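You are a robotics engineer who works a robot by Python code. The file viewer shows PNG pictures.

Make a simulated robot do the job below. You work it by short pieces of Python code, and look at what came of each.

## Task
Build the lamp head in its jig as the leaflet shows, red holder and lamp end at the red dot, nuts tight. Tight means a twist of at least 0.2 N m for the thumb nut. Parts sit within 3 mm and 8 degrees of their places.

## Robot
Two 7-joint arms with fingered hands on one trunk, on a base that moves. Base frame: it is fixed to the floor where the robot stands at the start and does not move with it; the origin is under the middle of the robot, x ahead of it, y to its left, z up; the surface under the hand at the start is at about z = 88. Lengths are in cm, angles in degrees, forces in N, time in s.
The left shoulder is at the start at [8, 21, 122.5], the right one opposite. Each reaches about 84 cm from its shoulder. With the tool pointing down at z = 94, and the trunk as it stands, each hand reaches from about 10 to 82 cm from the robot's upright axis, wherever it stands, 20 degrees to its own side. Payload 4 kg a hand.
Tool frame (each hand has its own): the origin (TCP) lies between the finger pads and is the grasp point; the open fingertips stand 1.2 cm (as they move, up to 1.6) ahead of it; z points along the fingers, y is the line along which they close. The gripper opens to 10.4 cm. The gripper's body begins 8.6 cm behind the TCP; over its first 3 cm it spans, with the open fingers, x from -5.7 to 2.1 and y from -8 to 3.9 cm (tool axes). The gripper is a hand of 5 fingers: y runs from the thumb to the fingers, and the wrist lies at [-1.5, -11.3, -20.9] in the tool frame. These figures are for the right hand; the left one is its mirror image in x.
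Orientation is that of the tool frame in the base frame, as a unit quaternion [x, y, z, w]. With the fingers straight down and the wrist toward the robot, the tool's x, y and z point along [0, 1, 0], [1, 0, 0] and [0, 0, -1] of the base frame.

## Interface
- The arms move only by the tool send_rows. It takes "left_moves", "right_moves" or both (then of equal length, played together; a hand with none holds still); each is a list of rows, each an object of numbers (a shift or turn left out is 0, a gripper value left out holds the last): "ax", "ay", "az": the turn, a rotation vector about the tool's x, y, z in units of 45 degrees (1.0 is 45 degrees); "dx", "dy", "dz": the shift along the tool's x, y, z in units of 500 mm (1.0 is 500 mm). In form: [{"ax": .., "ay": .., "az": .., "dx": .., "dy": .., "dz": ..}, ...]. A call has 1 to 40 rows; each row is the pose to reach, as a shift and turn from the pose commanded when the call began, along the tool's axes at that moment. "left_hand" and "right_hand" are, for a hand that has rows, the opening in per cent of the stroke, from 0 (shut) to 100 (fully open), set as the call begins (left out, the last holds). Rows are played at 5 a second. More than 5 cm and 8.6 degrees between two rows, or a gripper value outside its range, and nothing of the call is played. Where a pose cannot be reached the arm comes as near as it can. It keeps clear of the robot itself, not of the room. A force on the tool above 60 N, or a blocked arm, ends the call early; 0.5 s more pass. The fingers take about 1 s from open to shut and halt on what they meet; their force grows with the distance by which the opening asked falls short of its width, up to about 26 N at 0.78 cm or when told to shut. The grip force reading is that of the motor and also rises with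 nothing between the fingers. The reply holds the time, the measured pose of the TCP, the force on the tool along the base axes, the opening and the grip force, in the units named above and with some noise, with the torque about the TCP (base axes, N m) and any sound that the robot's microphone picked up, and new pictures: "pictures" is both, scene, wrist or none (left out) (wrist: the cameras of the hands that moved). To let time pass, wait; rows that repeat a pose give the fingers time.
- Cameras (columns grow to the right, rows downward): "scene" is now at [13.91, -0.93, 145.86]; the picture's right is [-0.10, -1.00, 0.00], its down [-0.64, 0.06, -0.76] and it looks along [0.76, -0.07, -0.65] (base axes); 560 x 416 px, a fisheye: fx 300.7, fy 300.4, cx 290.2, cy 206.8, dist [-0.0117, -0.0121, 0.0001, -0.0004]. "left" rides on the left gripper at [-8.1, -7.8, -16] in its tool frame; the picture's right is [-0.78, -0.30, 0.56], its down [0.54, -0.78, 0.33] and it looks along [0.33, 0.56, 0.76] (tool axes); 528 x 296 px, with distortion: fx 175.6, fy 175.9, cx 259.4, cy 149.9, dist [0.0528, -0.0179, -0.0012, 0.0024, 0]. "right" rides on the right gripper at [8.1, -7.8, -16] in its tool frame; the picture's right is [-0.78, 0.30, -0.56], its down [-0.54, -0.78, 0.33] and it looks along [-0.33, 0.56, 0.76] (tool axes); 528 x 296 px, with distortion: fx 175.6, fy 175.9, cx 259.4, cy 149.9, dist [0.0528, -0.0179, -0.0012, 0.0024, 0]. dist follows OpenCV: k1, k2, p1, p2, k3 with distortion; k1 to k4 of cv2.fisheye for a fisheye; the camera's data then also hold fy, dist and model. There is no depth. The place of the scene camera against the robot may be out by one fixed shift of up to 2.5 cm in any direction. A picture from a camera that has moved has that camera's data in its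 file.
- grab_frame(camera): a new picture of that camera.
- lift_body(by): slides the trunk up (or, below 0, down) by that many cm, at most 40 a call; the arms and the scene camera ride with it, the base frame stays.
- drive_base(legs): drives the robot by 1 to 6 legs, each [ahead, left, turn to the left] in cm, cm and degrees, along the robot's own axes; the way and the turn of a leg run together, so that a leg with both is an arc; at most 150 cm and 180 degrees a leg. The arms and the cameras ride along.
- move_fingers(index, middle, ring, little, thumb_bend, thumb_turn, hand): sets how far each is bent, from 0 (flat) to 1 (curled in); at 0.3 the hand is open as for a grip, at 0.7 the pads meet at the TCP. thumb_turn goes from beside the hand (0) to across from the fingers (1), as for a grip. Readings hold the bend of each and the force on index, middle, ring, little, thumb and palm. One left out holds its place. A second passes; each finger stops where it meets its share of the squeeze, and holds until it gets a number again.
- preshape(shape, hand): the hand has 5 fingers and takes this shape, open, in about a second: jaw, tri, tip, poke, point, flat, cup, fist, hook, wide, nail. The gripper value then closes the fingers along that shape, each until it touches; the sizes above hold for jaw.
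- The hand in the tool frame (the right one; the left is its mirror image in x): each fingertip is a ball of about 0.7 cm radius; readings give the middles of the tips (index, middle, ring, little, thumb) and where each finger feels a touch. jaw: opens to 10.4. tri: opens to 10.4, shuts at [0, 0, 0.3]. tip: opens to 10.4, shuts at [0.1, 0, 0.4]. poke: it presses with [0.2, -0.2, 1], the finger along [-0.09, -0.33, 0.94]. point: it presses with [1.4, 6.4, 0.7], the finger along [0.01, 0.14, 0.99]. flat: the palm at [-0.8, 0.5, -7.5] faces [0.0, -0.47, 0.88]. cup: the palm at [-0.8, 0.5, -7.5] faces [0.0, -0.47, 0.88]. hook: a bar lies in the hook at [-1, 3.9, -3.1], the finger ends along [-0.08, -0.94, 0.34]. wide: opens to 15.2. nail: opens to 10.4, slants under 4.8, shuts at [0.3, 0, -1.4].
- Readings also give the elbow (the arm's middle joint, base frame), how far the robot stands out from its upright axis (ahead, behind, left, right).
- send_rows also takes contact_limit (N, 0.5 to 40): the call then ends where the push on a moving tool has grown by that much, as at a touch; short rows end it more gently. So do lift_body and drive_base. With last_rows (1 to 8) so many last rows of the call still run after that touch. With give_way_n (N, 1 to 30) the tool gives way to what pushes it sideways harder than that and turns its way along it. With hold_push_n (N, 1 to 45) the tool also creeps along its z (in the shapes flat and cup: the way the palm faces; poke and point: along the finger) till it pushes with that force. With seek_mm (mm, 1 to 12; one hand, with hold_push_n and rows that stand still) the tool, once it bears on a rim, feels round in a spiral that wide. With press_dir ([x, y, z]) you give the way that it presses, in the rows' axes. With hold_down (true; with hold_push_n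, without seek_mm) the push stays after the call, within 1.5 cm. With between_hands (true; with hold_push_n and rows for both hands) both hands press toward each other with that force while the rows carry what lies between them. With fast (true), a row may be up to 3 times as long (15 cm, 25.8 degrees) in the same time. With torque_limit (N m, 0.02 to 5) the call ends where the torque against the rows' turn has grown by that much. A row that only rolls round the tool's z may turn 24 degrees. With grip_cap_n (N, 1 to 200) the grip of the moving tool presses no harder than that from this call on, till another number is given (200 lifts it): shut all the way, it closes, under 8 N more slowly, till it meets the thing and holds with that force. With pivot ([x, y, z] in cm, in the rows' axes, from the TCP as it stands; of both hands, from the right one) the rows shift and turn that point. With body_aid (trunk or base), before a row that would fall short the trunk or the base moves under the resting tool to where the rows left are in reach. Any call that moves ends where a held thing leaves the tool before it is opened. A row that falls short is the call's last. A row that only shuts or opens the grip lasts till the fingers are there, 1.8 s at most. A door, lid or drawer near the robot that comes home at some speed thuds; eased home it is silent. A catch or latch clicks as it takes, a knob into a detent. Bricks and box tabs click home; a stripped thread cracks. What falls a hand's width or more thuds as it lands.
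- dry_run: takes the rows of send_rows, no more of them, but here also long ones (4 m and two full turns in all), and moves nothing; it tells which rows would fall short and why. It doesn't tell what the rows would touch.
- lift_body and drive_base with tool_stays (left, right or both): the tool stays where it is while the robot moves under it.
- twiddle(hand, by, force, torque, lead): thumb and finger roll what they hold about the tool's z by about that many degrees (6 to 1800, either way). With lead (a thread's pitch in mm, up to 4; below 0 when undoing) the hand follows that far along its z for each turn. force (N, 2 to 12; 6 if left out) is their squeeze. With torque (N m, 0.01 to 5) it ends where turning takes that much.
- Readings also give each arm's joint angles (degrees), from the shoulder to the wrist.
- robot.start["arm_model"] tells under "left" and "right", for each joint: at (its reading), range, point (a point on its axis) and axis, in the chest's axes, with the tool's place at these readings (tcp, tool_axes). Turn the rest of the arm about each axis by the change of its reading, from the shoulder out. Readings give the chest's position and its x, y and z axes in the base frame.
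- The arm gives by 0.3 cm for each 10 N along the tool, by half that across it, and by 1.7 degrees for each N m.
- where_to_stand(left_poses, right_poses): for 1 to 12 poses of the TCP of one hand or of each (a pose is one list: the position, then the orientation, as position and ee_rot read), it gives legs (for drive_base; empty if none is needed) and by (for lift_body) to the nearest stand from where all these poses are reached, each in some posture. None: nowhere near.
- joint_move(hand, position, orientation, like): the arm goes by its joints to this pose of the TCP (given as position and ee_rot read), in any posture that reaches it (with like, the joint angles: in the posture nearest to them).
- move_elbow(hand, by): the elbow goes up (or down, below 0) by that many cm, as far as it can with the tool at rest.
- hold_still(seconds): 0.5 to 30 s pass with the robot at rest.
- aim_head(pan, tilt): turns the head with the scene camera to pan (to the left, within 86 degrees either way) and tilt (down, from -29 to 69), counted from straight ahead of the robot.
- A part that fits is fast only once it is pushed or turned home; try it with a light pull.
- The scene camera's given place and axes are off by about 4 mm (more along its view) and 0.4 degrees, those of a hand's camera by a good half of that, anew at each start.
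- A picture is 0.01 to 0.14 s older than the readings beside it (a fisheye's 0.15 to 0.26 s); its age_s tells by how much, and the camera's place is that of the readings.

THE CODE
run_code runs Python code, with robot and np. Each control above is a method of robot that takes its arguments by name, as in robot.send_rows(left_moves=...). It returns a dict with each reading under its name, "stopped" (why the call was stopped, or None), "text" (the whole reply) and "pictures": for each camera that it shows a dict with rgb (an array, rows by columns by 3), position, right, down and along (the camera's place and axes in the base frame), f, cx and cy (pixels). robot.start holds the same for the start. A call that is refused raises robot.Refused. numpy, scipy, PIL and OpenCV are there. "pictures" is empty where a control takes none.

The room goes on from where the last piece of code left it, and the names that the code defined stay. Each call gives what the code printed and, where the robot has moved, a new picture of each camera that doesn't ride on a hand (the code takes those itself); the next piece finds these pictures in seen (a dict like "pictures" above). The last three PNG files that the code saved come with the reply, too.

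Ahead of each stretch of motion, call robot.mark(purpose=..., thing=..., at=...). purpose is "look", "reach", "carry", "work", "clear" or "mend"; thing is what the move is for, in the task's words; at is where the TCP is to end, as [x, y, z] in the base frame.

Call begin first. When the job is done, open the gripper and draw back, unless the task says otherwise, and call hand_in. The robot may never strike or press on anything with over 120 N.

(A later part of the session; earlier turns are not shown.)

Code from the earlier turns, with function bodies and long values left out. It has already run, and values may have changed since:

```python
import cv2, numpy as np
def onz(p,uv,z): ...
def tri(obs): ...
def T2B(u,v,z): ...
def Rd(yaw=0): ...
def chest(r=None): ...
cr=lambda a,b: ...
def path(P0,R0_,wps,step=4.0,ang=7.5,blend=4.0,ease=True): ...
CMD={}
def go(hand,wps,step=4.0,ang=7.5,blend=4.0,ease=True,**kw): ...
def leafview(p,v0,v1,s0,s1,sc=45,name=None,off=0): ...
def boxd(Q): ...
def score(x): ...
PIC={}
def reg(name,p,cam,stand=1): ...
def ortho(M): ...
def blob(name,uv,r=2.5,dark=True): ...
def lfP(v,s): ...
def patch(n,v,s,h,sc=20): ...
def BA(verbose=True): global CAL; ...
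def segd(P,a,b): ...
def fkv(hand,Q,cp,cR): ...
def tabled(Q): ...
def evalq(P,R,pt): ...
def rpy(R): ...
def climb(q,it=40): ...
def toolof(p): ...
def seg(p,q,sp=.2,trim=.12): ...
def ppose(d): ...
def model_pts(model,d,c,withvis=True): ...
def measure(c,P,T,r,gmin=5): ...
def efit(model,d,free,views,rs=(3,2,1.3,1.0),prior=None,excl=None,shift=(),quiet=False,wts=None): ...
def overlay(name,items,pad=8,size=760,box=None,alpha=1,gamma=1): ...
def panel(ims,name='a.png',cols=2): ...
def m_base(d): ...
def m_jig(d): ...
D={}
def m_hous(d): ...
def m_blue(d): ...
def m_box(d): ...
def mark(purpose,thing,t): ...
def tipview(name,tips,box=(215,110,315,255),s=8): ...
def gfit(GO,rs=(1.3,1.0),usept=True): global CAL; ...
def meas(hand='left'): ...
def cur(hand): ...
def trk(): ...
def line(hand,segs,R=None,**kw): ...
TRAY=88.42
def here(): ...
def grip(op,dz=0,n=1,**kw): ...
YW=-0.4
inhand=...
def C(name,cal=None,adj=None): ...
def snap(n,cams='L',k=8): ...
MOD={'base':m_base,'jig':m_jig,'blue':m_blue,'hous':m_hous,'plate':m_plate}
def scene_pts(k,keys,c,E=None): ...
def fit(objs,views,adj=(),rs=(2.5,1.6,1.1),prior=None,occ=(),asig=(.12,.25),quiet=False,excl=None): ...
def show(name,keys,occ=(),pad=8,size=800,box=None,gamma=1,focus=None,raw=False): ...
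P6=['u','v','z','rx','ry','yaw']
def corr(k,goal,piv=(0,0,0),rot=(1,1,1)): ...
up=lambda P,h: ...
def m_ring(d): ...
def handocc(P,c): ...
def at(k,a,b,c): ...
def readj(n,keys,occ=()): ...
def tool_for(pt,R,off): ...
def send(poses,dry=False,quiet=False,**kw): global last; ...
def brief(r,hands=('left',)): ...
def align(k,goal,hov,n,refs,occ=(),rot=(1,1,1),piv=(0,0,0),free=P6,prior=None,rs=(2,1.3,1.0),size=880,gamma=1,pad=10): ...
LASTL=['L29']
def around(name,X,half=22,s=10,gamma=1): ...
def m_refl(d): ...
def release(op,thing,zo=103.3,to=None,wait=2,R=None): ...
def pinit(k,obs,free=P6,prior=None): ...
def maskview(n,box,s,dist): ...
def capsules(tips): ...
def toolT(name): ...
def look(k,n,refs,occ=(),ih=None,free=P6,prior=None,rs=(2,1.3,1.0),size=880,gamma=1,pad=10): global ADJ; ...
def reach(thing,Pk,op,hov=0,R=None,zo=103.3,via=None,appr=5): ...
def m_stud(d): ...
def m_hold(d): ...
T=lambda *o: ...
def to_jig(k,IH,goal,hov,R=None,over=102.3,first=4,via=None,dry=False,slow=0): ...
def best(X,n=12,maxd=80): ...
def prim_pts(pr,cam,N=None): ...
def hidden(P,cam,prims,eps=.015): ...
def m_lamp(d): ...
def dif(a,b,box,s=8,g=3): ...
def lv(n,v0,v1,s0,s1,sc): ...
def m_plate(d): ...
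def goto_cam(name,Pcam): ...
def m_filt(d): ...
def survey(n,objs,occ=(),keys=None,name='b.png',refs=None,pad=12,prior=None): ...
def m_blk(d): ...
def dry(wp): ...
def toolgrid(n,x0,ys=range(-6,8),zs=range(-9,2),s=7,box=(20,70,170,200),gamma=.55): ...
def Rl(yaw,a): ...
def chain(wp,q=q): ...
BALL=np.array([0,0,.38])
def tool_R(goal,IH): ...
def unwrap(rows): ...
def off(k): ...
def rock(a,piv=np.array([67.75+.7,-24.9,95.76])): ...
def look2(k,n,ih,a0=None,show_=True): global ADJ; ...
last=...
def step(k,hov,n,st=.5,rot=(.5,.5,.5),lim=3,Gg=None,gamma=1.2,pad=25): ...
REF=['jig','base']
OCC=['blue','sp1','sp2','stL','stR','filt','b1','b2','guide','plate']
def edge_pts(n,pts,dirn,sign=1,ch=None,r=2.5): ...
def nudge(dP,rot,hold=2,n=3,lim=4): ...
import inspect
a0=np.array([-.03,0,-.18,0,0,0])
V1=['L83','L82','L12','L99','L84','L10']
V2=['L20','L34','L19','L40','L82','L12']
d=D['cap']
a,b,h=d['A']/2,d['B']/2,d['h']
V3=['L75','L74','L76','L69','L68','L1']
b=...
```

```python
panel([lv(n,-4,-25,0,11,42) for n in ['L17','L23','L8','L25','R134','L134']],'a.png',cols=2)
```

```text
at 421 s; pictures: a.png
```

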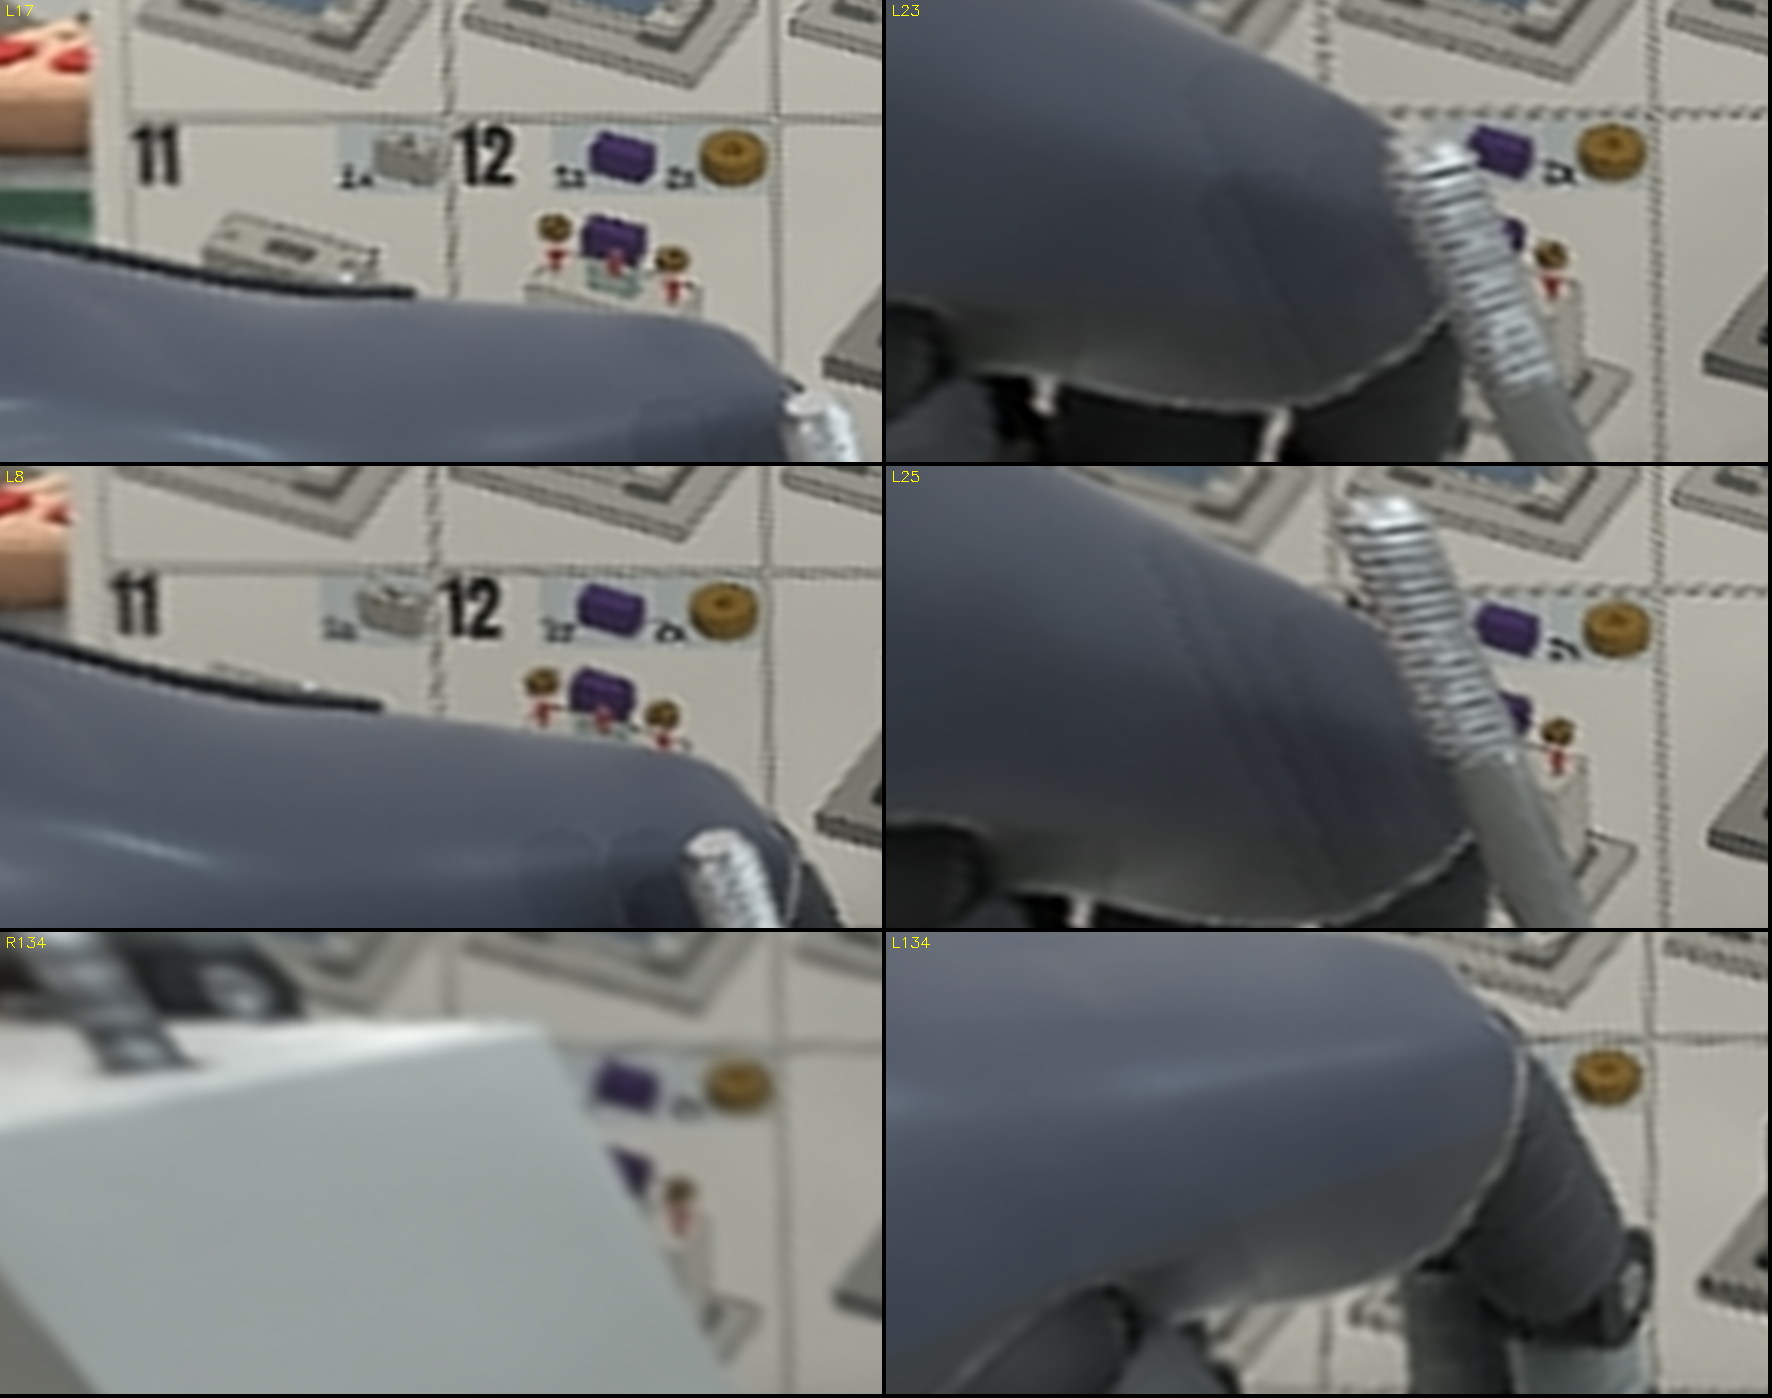

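```python
CMD['left']=meas('left')
ok=release(68,'housing',zo=104.5)
print(ok)
if ok:
    snap(135,'R',8)
    d=D['cap']; Pg=np.array([d['u'],d['v'],TRAY+1.5+BALL])
    mark('reach','purple cap',Pg)
    wp=[(T2B(70,-8,104),Rd(YW)),(T2B(*up(Pg,7)),Rd(YW)),(T2B(*up(Pg,3.2)),Rd(YW))]
    pp=path(*cur('left'),wp,blend=3); t=send({'left':pp},dry=True); print(t)
    if 'short' not in t:
        send({'left':pp},left_hand=42); trk(); snap(136,'L',8); PIC['L136']['adj']=a0.copy()
        print(last['left_fingertips'])
        panel([show('L136',['cap'],pad=40,size=800),around('R135',(67.7,-25,98),half=90,s=5)])
```

```text
t=424.0 stopped=no
 left T=[ 68.29 -24.08 104.48] rpy=[-0.12 -0.18 -0.33] F=[0.13 0.43 0.2 ] M=[ 0.04  0.06 -0.01] w=7.03 gf=0.1 ff=[0.0, 0.1, 0.0, 0.0, 0.0, 0.1] q=[-20.  92. -87.  70.  54. -95.  92.]
 trk [-0.04  0.09 -0.02 -0.12 -0.18  0.07]
True
Traceback (most recent call last):
  File "code212", line 6, in <module>
    d=D['cap']; Pg=np.array([d['u'],d['v'],TRAY+1.5+BALL])
                   ~~~~~~~~^^^^^^^^^^^^^^^^^^^^^^^^^^^^^^^
ValueError: setting an array element with a sequence. The requested array has an inhomogeneous shape after 1 dimensions. The detected shape was (3,) + inhomogeneous part.
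at 424 s; pictures: scene
```

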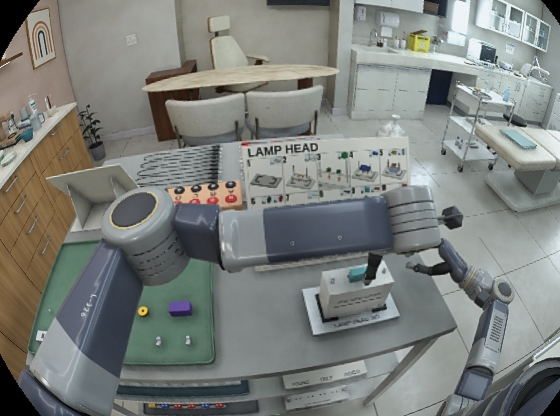

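```python
print(BALL, REF, OCC)
snap(135,'LR',10); readj(135,REF,['hous']); ADJ={c:PIC[f'{c}135']['adj'] for c in 'LR'}; print(ADJ)
D['hous'].update(rx=0,ry=0)
fit({'hous':['u','v','z','yaw','rx','ry'],'guide':['u','v','z','yaw','rx','ry']},['L135','R135'],occ=REF,rs=(2,1.3,1.0),prior={('guide','rx'):1,('guide','ry'):1})
panel([show(f'{c}135',['hous','guide','stL','stR'],occ=REF,pad=14,focus=['hous','guide'],size=900) for c in 'LR'])
```

```text
[0.   0.   0.38] ['jig', 'base'] ['blue', 'sp1', 'sp2', 'stL', 'stR', 'filt', 'b1', 'b2', 'guide', 'plate']
{'L': array([-0.11,  0.07, -0.35, -0.02,  0.09, -0.01]), 'R': array([-0.09,  0.08,  0.06, -0.2 , -0.06, -0.03])}
hous u=67.78(0.02) v=-24.94(0.02) z=91.01(0.01) yaw=0.69(0.10) rx=0.06(0.09) ry=-0.06(0.16) {'L135': 104, 'R135': 134}
guide u=67.89(0.05) v=-25.00(0.04) z=97.20(0.02) yaw=0.15(0.51) rx=-1.68(0.52) ry=-1.12(0.74) {'L135': 58, 'R135': 41}
 res 0.19
at 424 s; pictures: a.png
```

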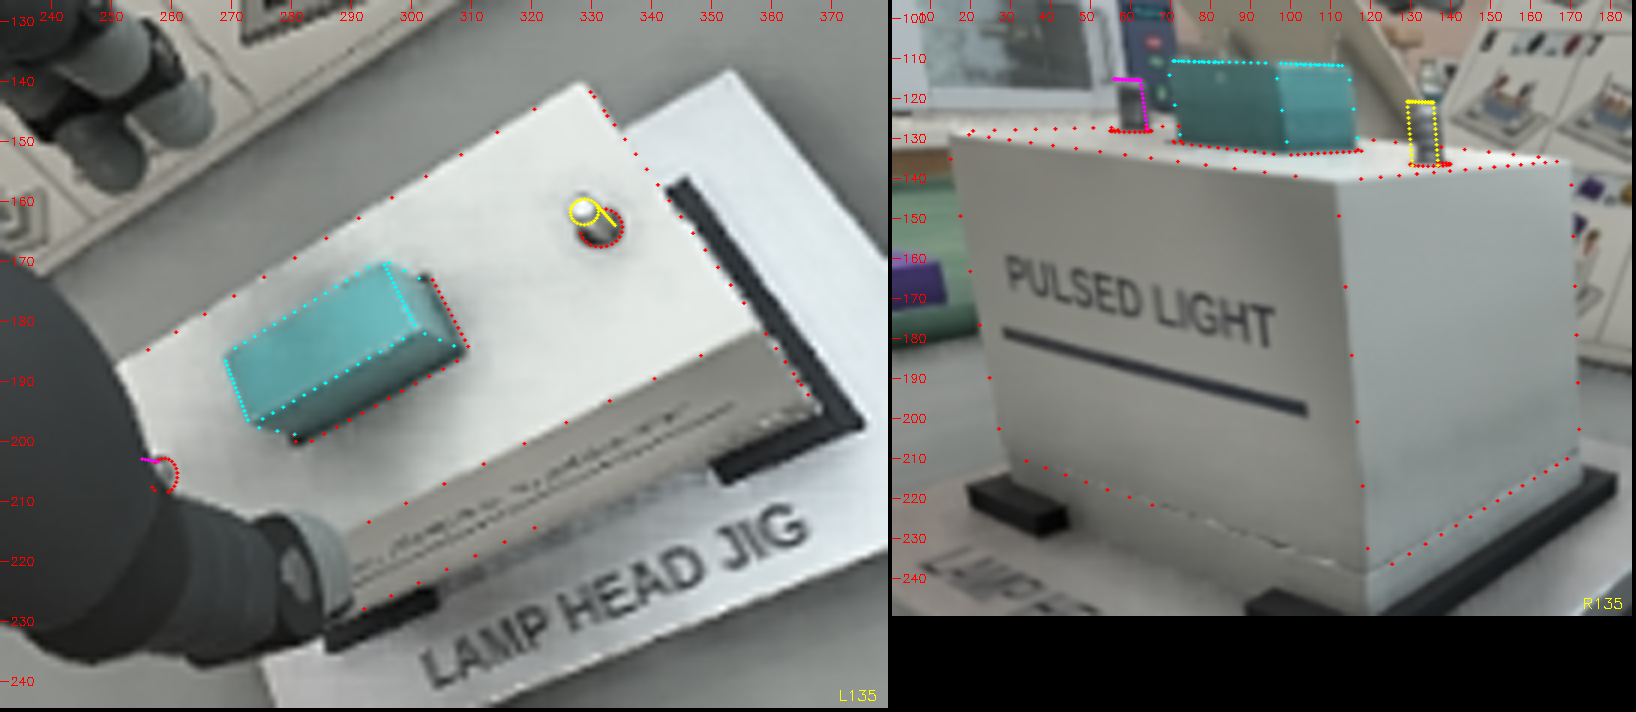

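```python
o,Rr=ppose(D['guide']); print('guide top',o+Rr@[0,0,D['guide']['h']], 'at 99.55',o+Rr@[0,0,99.55-o[2]])
d=D['cap']; Pg=np.array([d['u'],d['v'],TRAY+1.5+.38])
mark('reach','purple cap',Pg)
wp=[(T2B(70,-8,104),Rd(YW)),(T2B(*up(Pg,7)),Rd(YW)),(T2B(*up(Pg,3.2)),Rd(YW))]
pp=path(*cur('left'),wp,blend=3); t=send({'left':pp},dry=True); print(t)
if 'short' not in t:
    send({'left':pp},left_hand=42); trk(); snap(136,'L',8); PIC['L136']['adj']=a0.copy()
    print(last['left_fingertips'])
    D['cap_tray']=dict(D['cap'])
    fit({'cap':['u','v','yaw']},['L136'],rs=(3,2,1.3))
    panel([show('L136',['cap'],pad=40,size=800)])
```

```text
guide top [ 67.81 -24.87 101.6 ] at 99.55 [ 67.85 -24.93  99.55]
every row is in reach
left fingertips at the last pose, as now bent (base frame): [[76.9, -1.2, 92.9], [77.2, 0.4, 92.9], [72.7, 3.0, 98.9], [72.8, 4.2, 99.5], [68.7, 1.0, 93.0]]
t=427.7 stopped=no
 left T=[72.06 12.92 93.33] rpy=[-0.39 -0.12 -0.36] F=[-0.69 -0.73  0.3 ] M=[ 0.01 -0.03 -0.01] w=4.25 gf=0.0 ff=[0.1, 0.0, 0.0, 0.1, 0.1, 0.1] q=[  57.   78. -102.  116.   39.  -70.   73.]
 trk [-0.02  0.04 -0.17 -0.39 -0.12  0.04]
[[-0.94, 2.91, 0.39], [0.85, 2.88, 0.39], [2.49, -0.71, -5.55], [3.57, -0.8, -6.18], [0.0, -2.89, 0.3]]
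cap u=72.18(0.01) v=12.80(0.01) yaw=-0.61(0.49) {'L136': 87}
 res 0.06
at 428 s; pictures: scene, a.png
```

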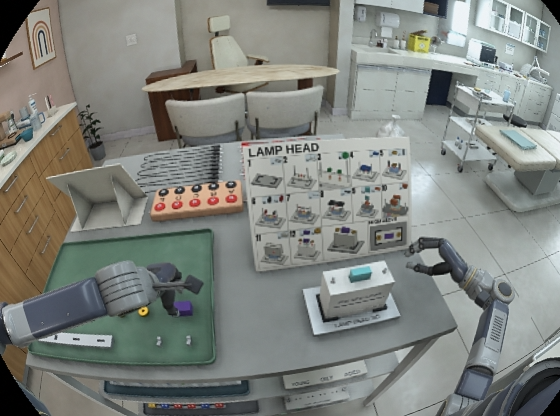

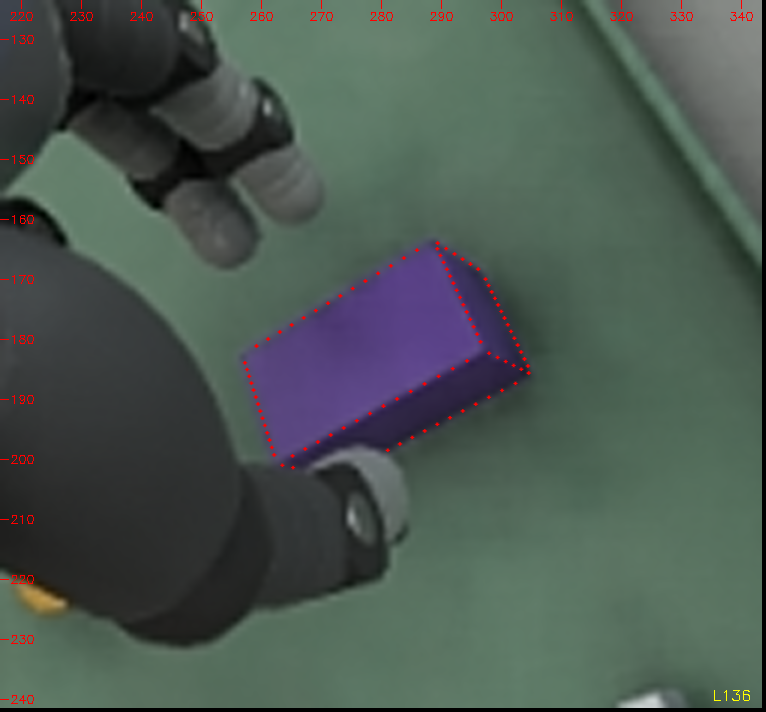

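```python
d=D['cap']; Pg=np.array([d['u']-.03,d['v']+.03,TRAY+1.5+.38+.1])
line('left',[(up(Pg,.8),1.0),(Pg,.4)],contact_limit=4)
grip(10,n=4,grip_cap_n=10)
snap(137,'L',8); PIC['L137']['adj']=a0.copy(); LASTL[0]='L137'
fit({'cap':['u','v','yaw']},['L137'],rs=(3,2,1.3)); print(last['left_touch'] if 'left_touch' in last else '')
panel([show('L137',['cap'],pad=40,size=800)])
```

```text
t=429.4 stopped=no
 left T=[72.   13.04 90.34] rpy=[-0.35 -0.11 -0.38] F=[-0.38 -0.17 -0.1 ] M=[-0.    0.01  0.02] w=4.25 gf=0.0 ff=[0.0, 0.0, 0.0, 0.0, 0.1, 0.0] q=[  56.   74. -107.  113.   33.  -68.   75.]
 trk [-0.15  0.2  -0.06 -0.35 -0.1   0.02]
t=431.0 stopped=no
 left T=[72.   13.03 90.36] rpy=[-0.36 -0.11 -0.36] F=[ 0.52  1.1  -0.6 ] M=[-0.04 -0.01 -0.01] w=1.93 gf=10.4 ff=[4.3, 5.6, 0.1, 0.0, 9.8, 0.1] q=[  56.   74. -107.  113.   33.  -68.   75.]
 left_mean force: [0.15, -0.06, 0.3] | left_touch: [[-0.77, 1.15, 0.44], [0.87, 1.14, 0.43], -, -, [-0.02, -1.39, 0.27]]
 tips [[-0.77, 1.72, 0.48], [0.87, 1.56, 0.37], [2.46, -0.71, -6.33], [3.63, -0.77, -6.91], [-0.1, -1.75, 0.32]]
cap u=71.89(0.02) v=13.05(0.01) yaw=2.31(0.68) {'L137': 58}
 res 0.09
[[-0.77, 1.15, 0.44], [0.87, 1.14, 0.43], None, None, [-0.02, -1.39, 0.27]]
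at 431 s; pictures: scene, a.png
```

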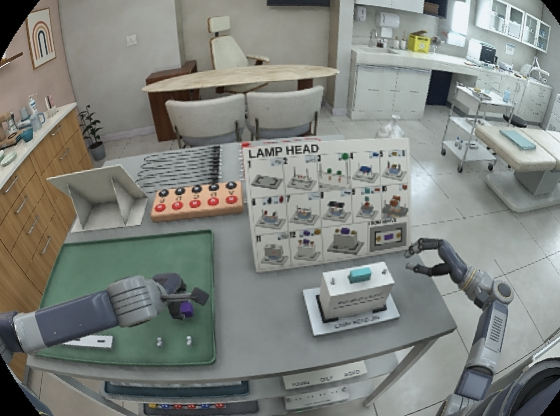

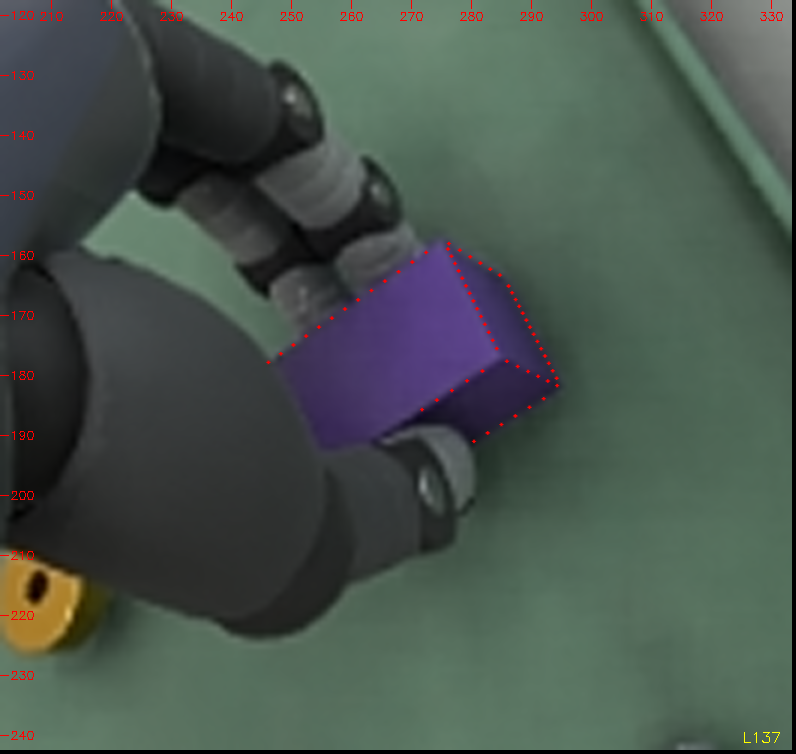

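```python
IH=inhand(D['cap'],'L137'); print(IH[0])
G=dict(u=67.81,v=-24.88,z=99.55,yaw=0.0)
REF=['jig','base','hous']; OCC=['guide','stL','stR']
Rg=tool_R(G,IH); goal=np.array([G['u'],G['v'],G['z']])
CMD['left']=meas('left')
mark('carry','purple cap',tool_for(goal,Rg,IH[0]))
if to_jig('cap',IH,goal,2.7,R=Rg,over=103.0,first=4):
    look('cap',138,REF,OCC,ih=IH,rs=(3,2,1.3,1),pad=25,prior={'rx':2,'ry':2,'yaw':2},gamma=.8); off('cap')
```

```text
[ 0.07 -0.02  2.09]
t=435.3 stopped=no
 left T=[ 67.89 -25.23 104.07] rpy=[-0.02 -0.05 -2.56] F=[-0.17  0.38 -0.1 ] M=[ 0.02 -0.02  0.02] w=1.93 gf=10.0 ff=[3.9, 5.4, 0.0, 0.0, 9.3, 0.1] q=[-22.  89. -84.  68.  50. -95.  89.]
 left_touch: [[-0.81, 1.14, 0.43], [0.8, 1.17, 0.4], -, -, [0.0, -1.24, 0.28]]
 trk [ 0.07 -0.3  -0.27  0.35  0.04  0.11]
 pred [ 67.75 -25.03 102.2    0.47   0.08   0.23]
cap u=67.67(0.02) v=-25.04(0.01) z=102.27(0.01) rx=-0.92(0.25) ry=1.01(0.42) yaw=0.50(0.34) {'L138': 59, 'R138': 85}
 res 0.16
 off [-0.14 -0.16  2.72 -0.92  1.01  0.5 ]
at 435 s; pictures: scene, a.png
```

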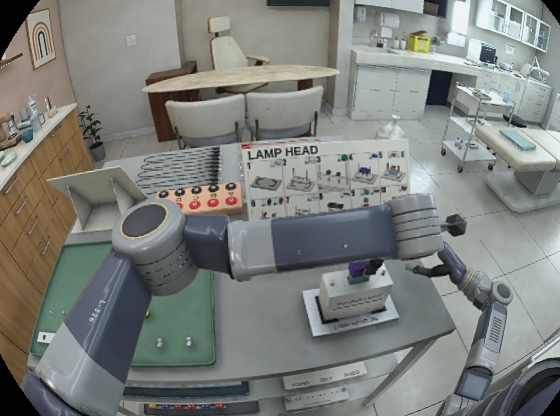

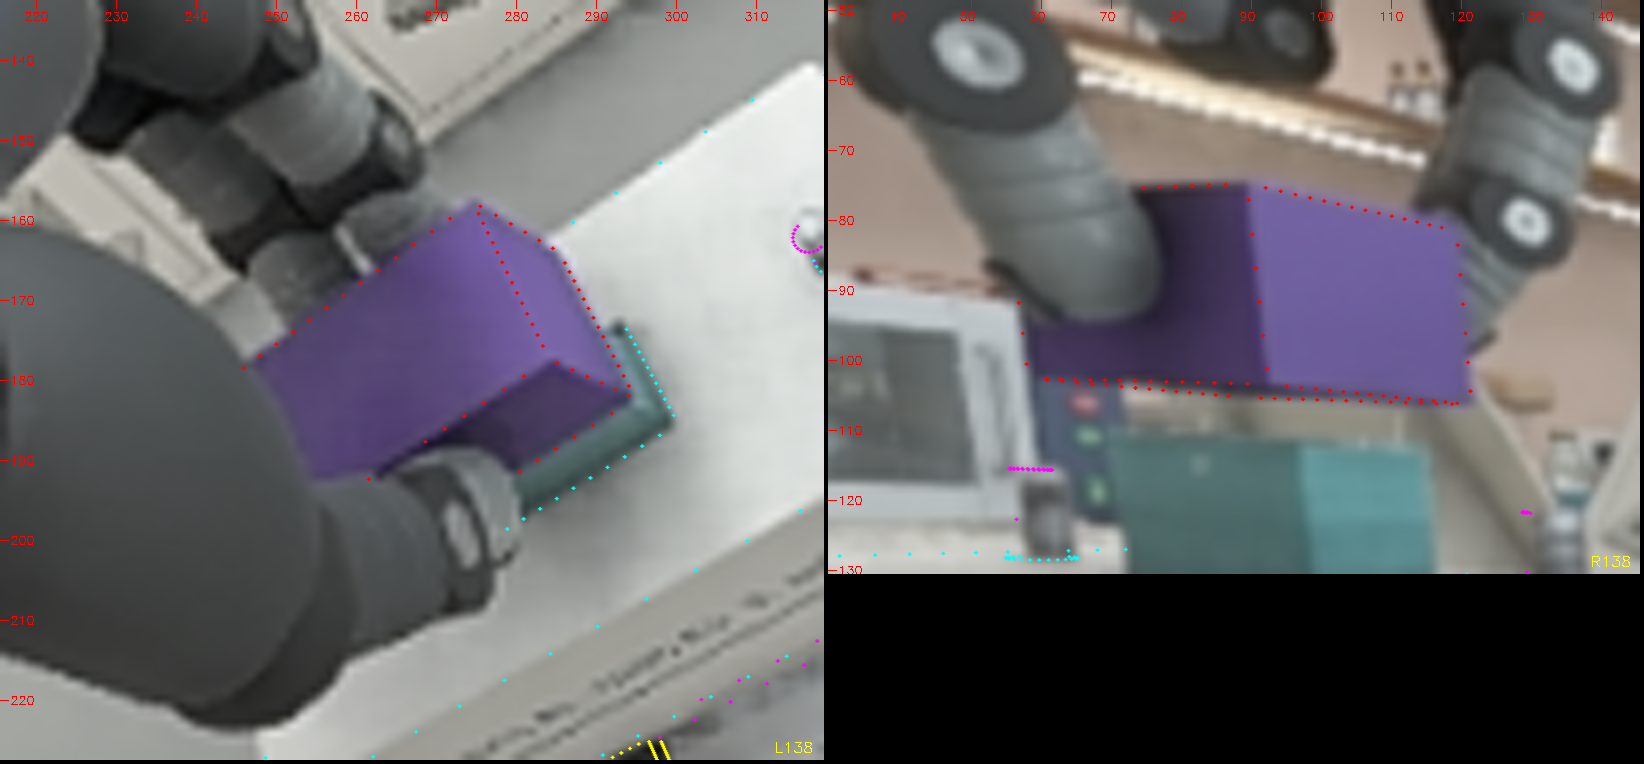

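```python
step('cap',2.25,139,st=.15,rot=(.4,.4,.5),lim=2.5,gamma=.8)
```

```text
shift [ 0.14  0.16 -0.47] turn [ 0.37 -0.4  -0.25]
t=436.4 stopped=no
 left T=[ 68.05 -24.91 103.63] rpy=[ 0.48 -0.48 -2.98] F=[ 0.28  0.76 -0.3 ] M=[0. 0. 0.] w=1.93 gf=10.6 ff=[4.0, 5.6, 0.0, 0.0, 9.4, 0.0] q=[-22.  89. -85.  69.  49. -95.  89.]
 left_touch: [[-0.7, 1.23, 0.38], [0.79, 1.21, 0.38], -, -, [0.05, -1.3, 0.29]]
 trk [ 0.1  -0.12 -0.25  0.45 -0.01 -0.05]
 pred [ 67.93 -24.81 101.74  -0.51   0.57  -0.06]
cap u=67.93(0.02) v=-24.82(0.01) z=101.77(0.01) rx=-0.51(0.26) ry=0.56(0.37) yaw=-0.29(0.33) {'L139': 59, 'R139': 85}
 res 0.13
 off [ 0.12  0.06  2.22 -0.51  0.56 -0.29]
at 436 s; pictures: scene, a.png
```

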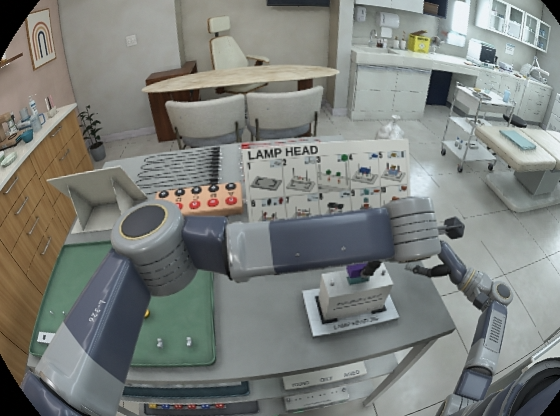

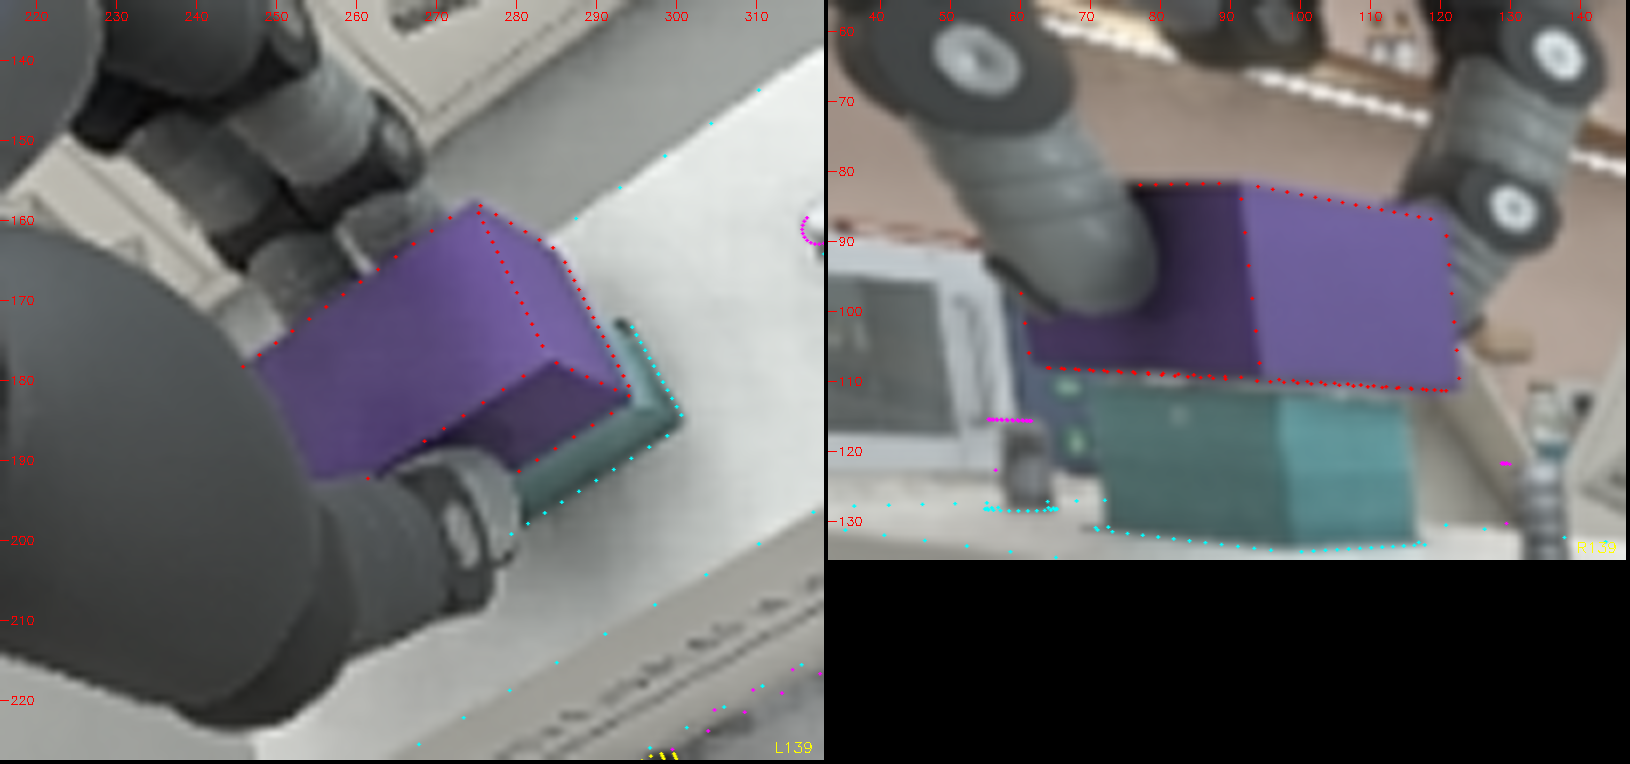

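```python
print(ADJ)
g0=dict(D['guide'])
fit({'guide':['u','v','yaw']},['L139','R139','L138','R138'],occ=REF+['cap'],rs=(2,1.3,1.0),prior={'u':.15,'v':.15,'yaw':.7})
o,Rr=ppose(D['guide']); print('guide top',o+Rr@[0,0,D['guide']['h']])
panel([show(f'{c}139',['cap','guide'],occ=REF,pad=10,size=900,gamma=.7) for c in 'LR'])
```

```text
{'L': array([-0.07, -0.02, -0.12, -0.05, -0.01,  0.07]), 'R': array([-0.1 ,  0.05,  0.06, -0.31, -0.05, -0.05])}
guide u=67.90(0.05) v=-24.95(0.09) yaw=0.73(0.46) {'L139': 2, 'R139': 61, 'L138': 1, 'R138': 55}
 res 0.21
guide top [ 67.82 -24.83 101.6 ]
at 436 s; pictures: a.png
```

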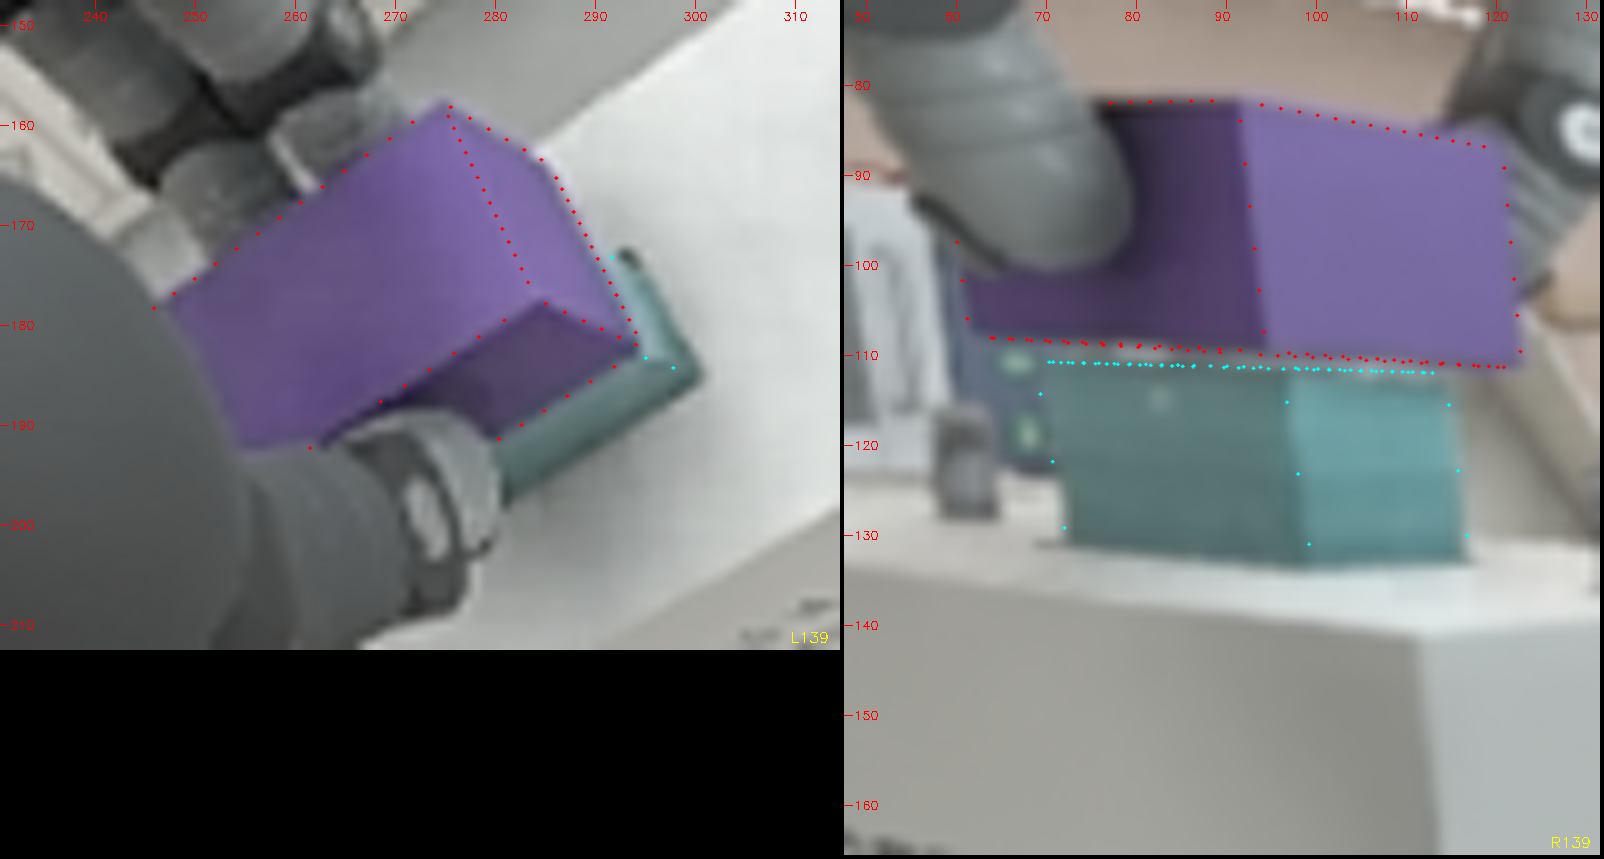

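```python
P=here(); mark('work','purple cap',up(P,-2.2))
r=line('left',[(P+[-.08,-.01,-.07],.06),(P+[-.09,-.01,-.8],.09)],contact_limit=2)
look('cap',140,REF,OCC,pad=25,prior={'rx':2,'ry':2,'yaw':2},gamma=.8); off('cap')
```

```text
t=439.0 stopped=no
 left T=[ 67.9  -24.98 102.83] rpy=[ 0.49 -0.43 -3.17] F=[-0.66  0.9   0.6 ] M=[-0.03 -0.01 -0.03] w=1.93 gf=9.5 ff=[3.9, 5.6, 0.0, 0.0, 9.4, 0.1] q=[-22.  89. -86.  69.  50. -94.  89.]
 left_touch: [[-0.8, 1.25, 0.37], [0.86, 1.17, 0.4], -, -, [-0.04, -1.23, 0.19]]
 trk [ 0.04 -0.19 -0.24  0.47  0.03 -0.23]
 pred [ 67.75 -24.87 101.07  -0.53   0.53  -0.31]
cap u=67.77(0.03) v=-24.86(0.02) z=101.07(0.02) rx=-0.88(0.36) ry=-0.40(0.63) yaw=0.14(0.52) {'L140': 59, 'R140': 59}
 res 0.12
 off [-0.04  0.02  1.52 -0.88 -0.4   0.14]
at 439 s; pictures: scene, a.png
```

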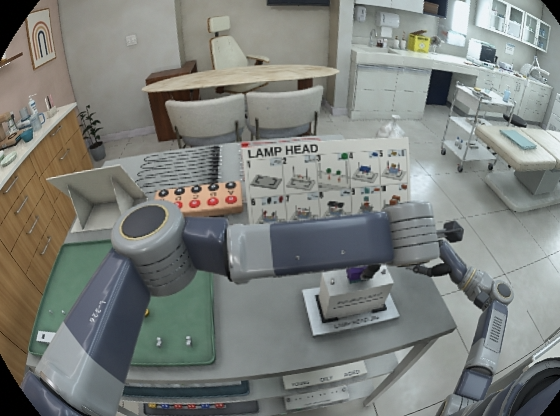

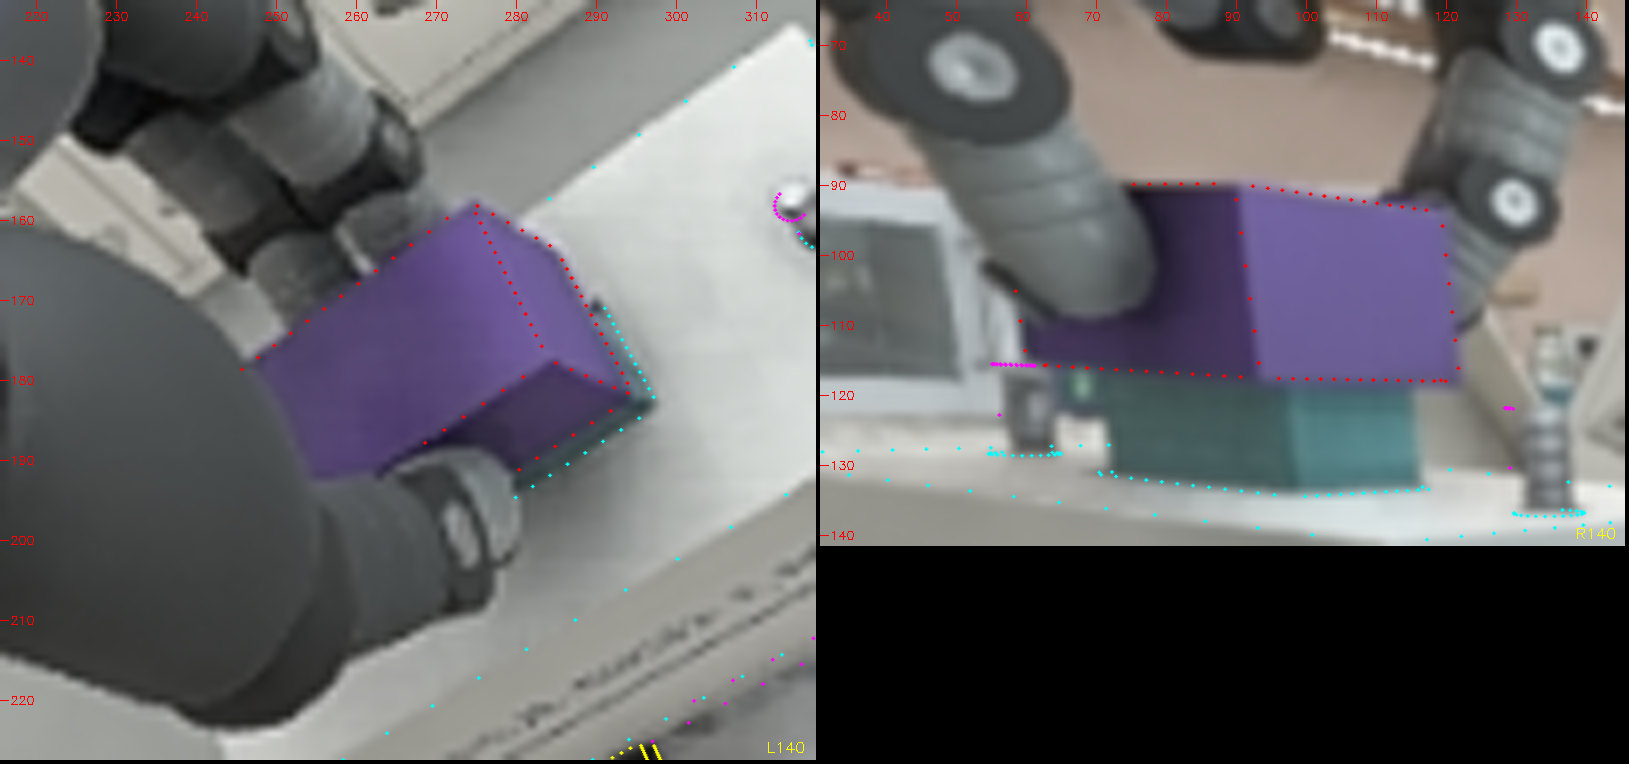

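```python
P=here()
r=line('left',[(P+[.02,0,-1.2],.2),(P+[.02,0,-1.7],.1)],contact_limit=3)
look('cap',141,REF,OCC,pad=25,prior={'rx':2,'ry':2,'yaw':2},gamma=.8); off('cap')
```

```text
t=442.1 stopped=stopped in row 12 (left hand): the force on the tool changed by as muc
 left T=[ 67.96 -24.88 101.23] rpy=[ 0.42 -0.46 -3.  ] F=[-0.26 -0.86  1.  ] M=[-0.01 -0.    0.01] w=1.84 gf=9.7 ff=[3.6, 5.8, 0.0, 0.1, 9.4, 0.1] q=[-21.  88. -87.  69.  49. -93.  90.]
 left_touch: [[-0.92, 1.13, 0.38], [0.8, 1.23, 0.49], -, -, [0.05, -1.22, 0.26]]
 trk [ 0.09 -0.09  0.    0.39  0.01 -0.07]
 pred [ 67.87 -24.81  99.58  -0.88  -0.46   0.17]
cap u=67.85(0.02) v=-24.83(0.01) z=99.57(0.02) rx=-0.06(0.38) ry=0.53(0.56) yaw=-0.44(0.44) {'L141': 59, 'R141': 56}
 res 0.12
 off [ 0.04  0.05  0.02 -0.06  0.53 -0.44]
at 442 s; pictures: scene, a.png
```

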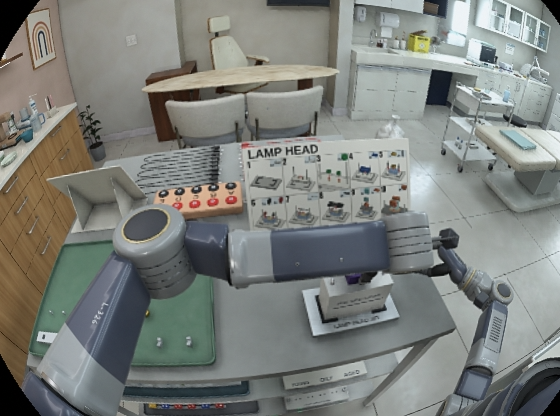

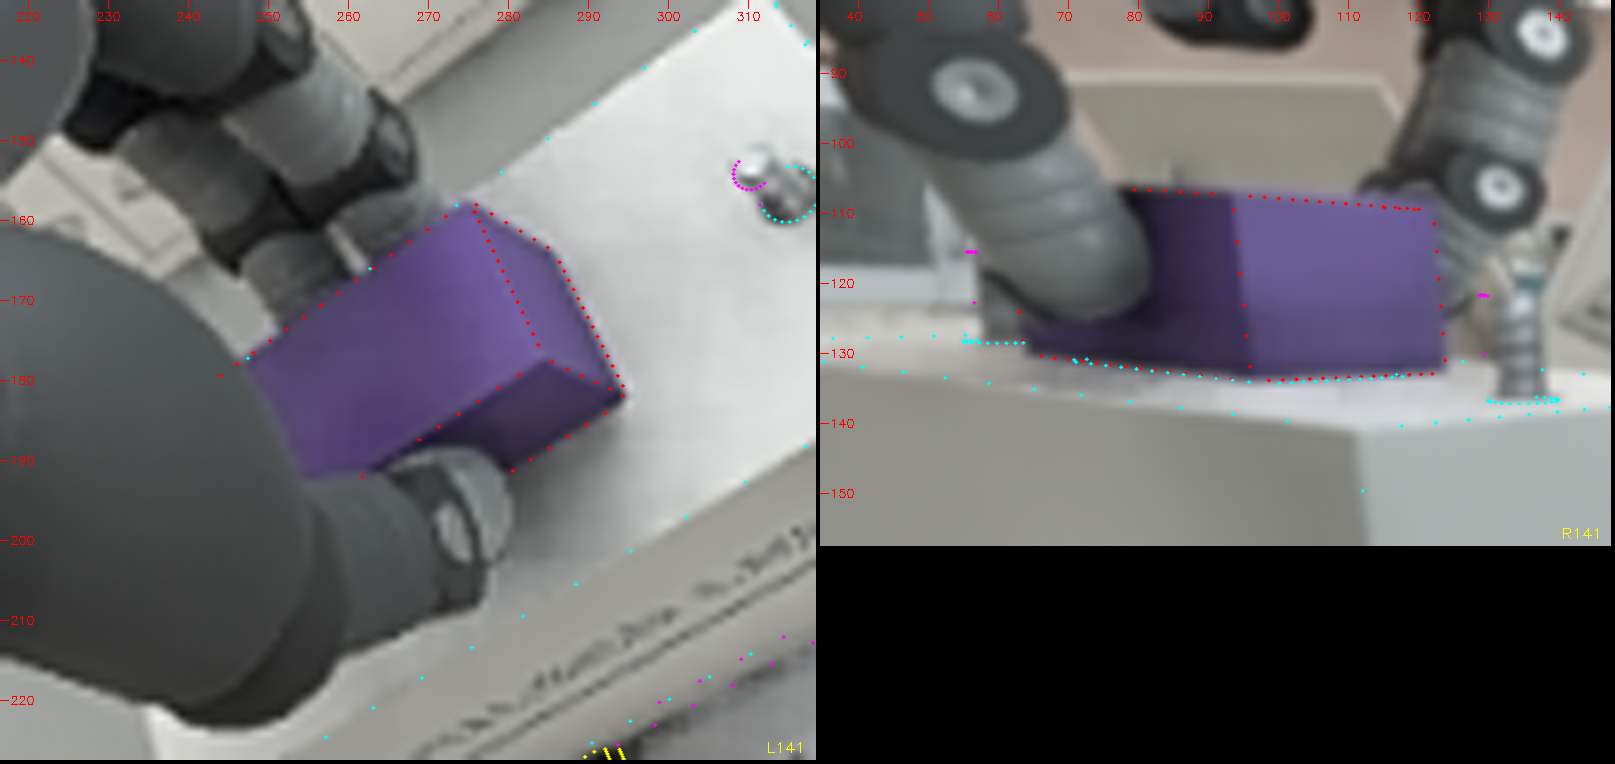

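```python
def ngon(k,n,pts):
    d=D[k]; Q=np.array([onz(C(n),*p,TRAY+d['h']) if len(inspect.signature(onz).parameters)>3 else onz(C(n),p,TRAY+d['h']) for p in pts])
    a=np.arctan2(Q[:,1]-d['v'],Q[:,0]-d['u']); r=np.hypot(Q[:,1]-d['v'],Q[:,0]-d['u'])
    print(k,np.degrees(a).round(),r.round(2),'vertex phase',np.degrees(np.angle(np.exp(12j*a).mean()))/12)
ngon('n1','L83',[(367,230),(380.5,236),(390.5,247),(395.5,260),(393.5,273),(384,279.5),(370,278.5),(345,247),(347.5,237),(355,231)])
ngon('n2','L34',[(414,212.3),(429,216.5),(440,226),(446,238),(444.5,251),(435,258),(419.5,258),(405,251.5),(394.5,241),(390.5,230),(392.5,220),(400.5,213.5)])
```

```text
(p, uv, z)
n1 [ -31.  -62.  -91. -121. -151. -180.  149.   57.   28.   -0.] [1.31 1.29 1.26 1.27 1.31 1.3  1.27 1.27 1.3  1.3 ] vertex phase -1.154334784150713
n2 [ -32.  -62.  -90. -119. -151. -180.  149.  119.   89.   60.   29.   -0.] [1.29 1.33 1.29 1.27 1.31 1.32 1.31 1.3  1.28 1.27 1.28 1.3 ] vertex phase -0.5688613938659172
at 442 s; pictures: none, as the robot has not moved
```

```python
CMD['left']=meas('left')
if release(38,'purple cap',zo=104.6,to=[(T2B(69,-12.5,105),Rd(4))]):
    mark('reach','thumb nut',(D['n1']['u'],D['n1']['v'],89.7))
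    r=robot.preshape(shape='tip',hand='left'); last.update({k:v for k,v in r.items() if k not in('pictures',)}); print(r['left_fingertips'])
    snap(142,'LR',12); readj(142,REF,['cap','guide']); ADJ={c:PIC[f'{c}142']['adj'] for c in 'LR'}; print(ADJ)
    fit({'cap':P6},['L142','R142'],occ=REF,rs=(2,1.3,1),prior={'rx':1,'ry':1})
    panel([show(f'{c}142',['cap','stL','stR','hous'],occ=REF,pad=14,focus=['cap','stL','stR'],size=900) for c in 'LR'])
```

```text
t=445.2 stopped=no
 left T=[ 68.94 -12.69 105.15] rpy=[-0.23  0.22  4.25] F=[ 0.24  0.35 -0.3 ] M=[-0.02 -0.04  0.01] w=3.88 gf=0.0 ff=[0.0, 0.0, 0.0, 0.0, 0.1, 0.1] q=[  -1.   89.  -83.   92.   53. -103.   95.]
 heard: snap
 trk [-0.06 -0.19  0.15 -0.24  0.2   0.25]
[[0.02, 5.88, 0.15], [0.94, -0.39, -4.63], [2.5, -0.72, -5.51], [3.54, -0.77, -6.27], [0.04, -5.92, 0.2]]
{'L': array([ 0.04, -0.  , -0.23, -0.01, -0.36,  0.2 ]), 'R': array([-0.08,  0.05,  0.05, -0.3 , -0.06, -0.03])}
cap u=67.83(0.01) v=-24.81(0.01) z=99.61(0.01) rx=0.59(0.26) ry=-0.08(0.34) yaw=-1.10(0.26) {'L142': 97, 'R142': 95}
 res 0.26
at 446 s; pictures: scene, a.png
```

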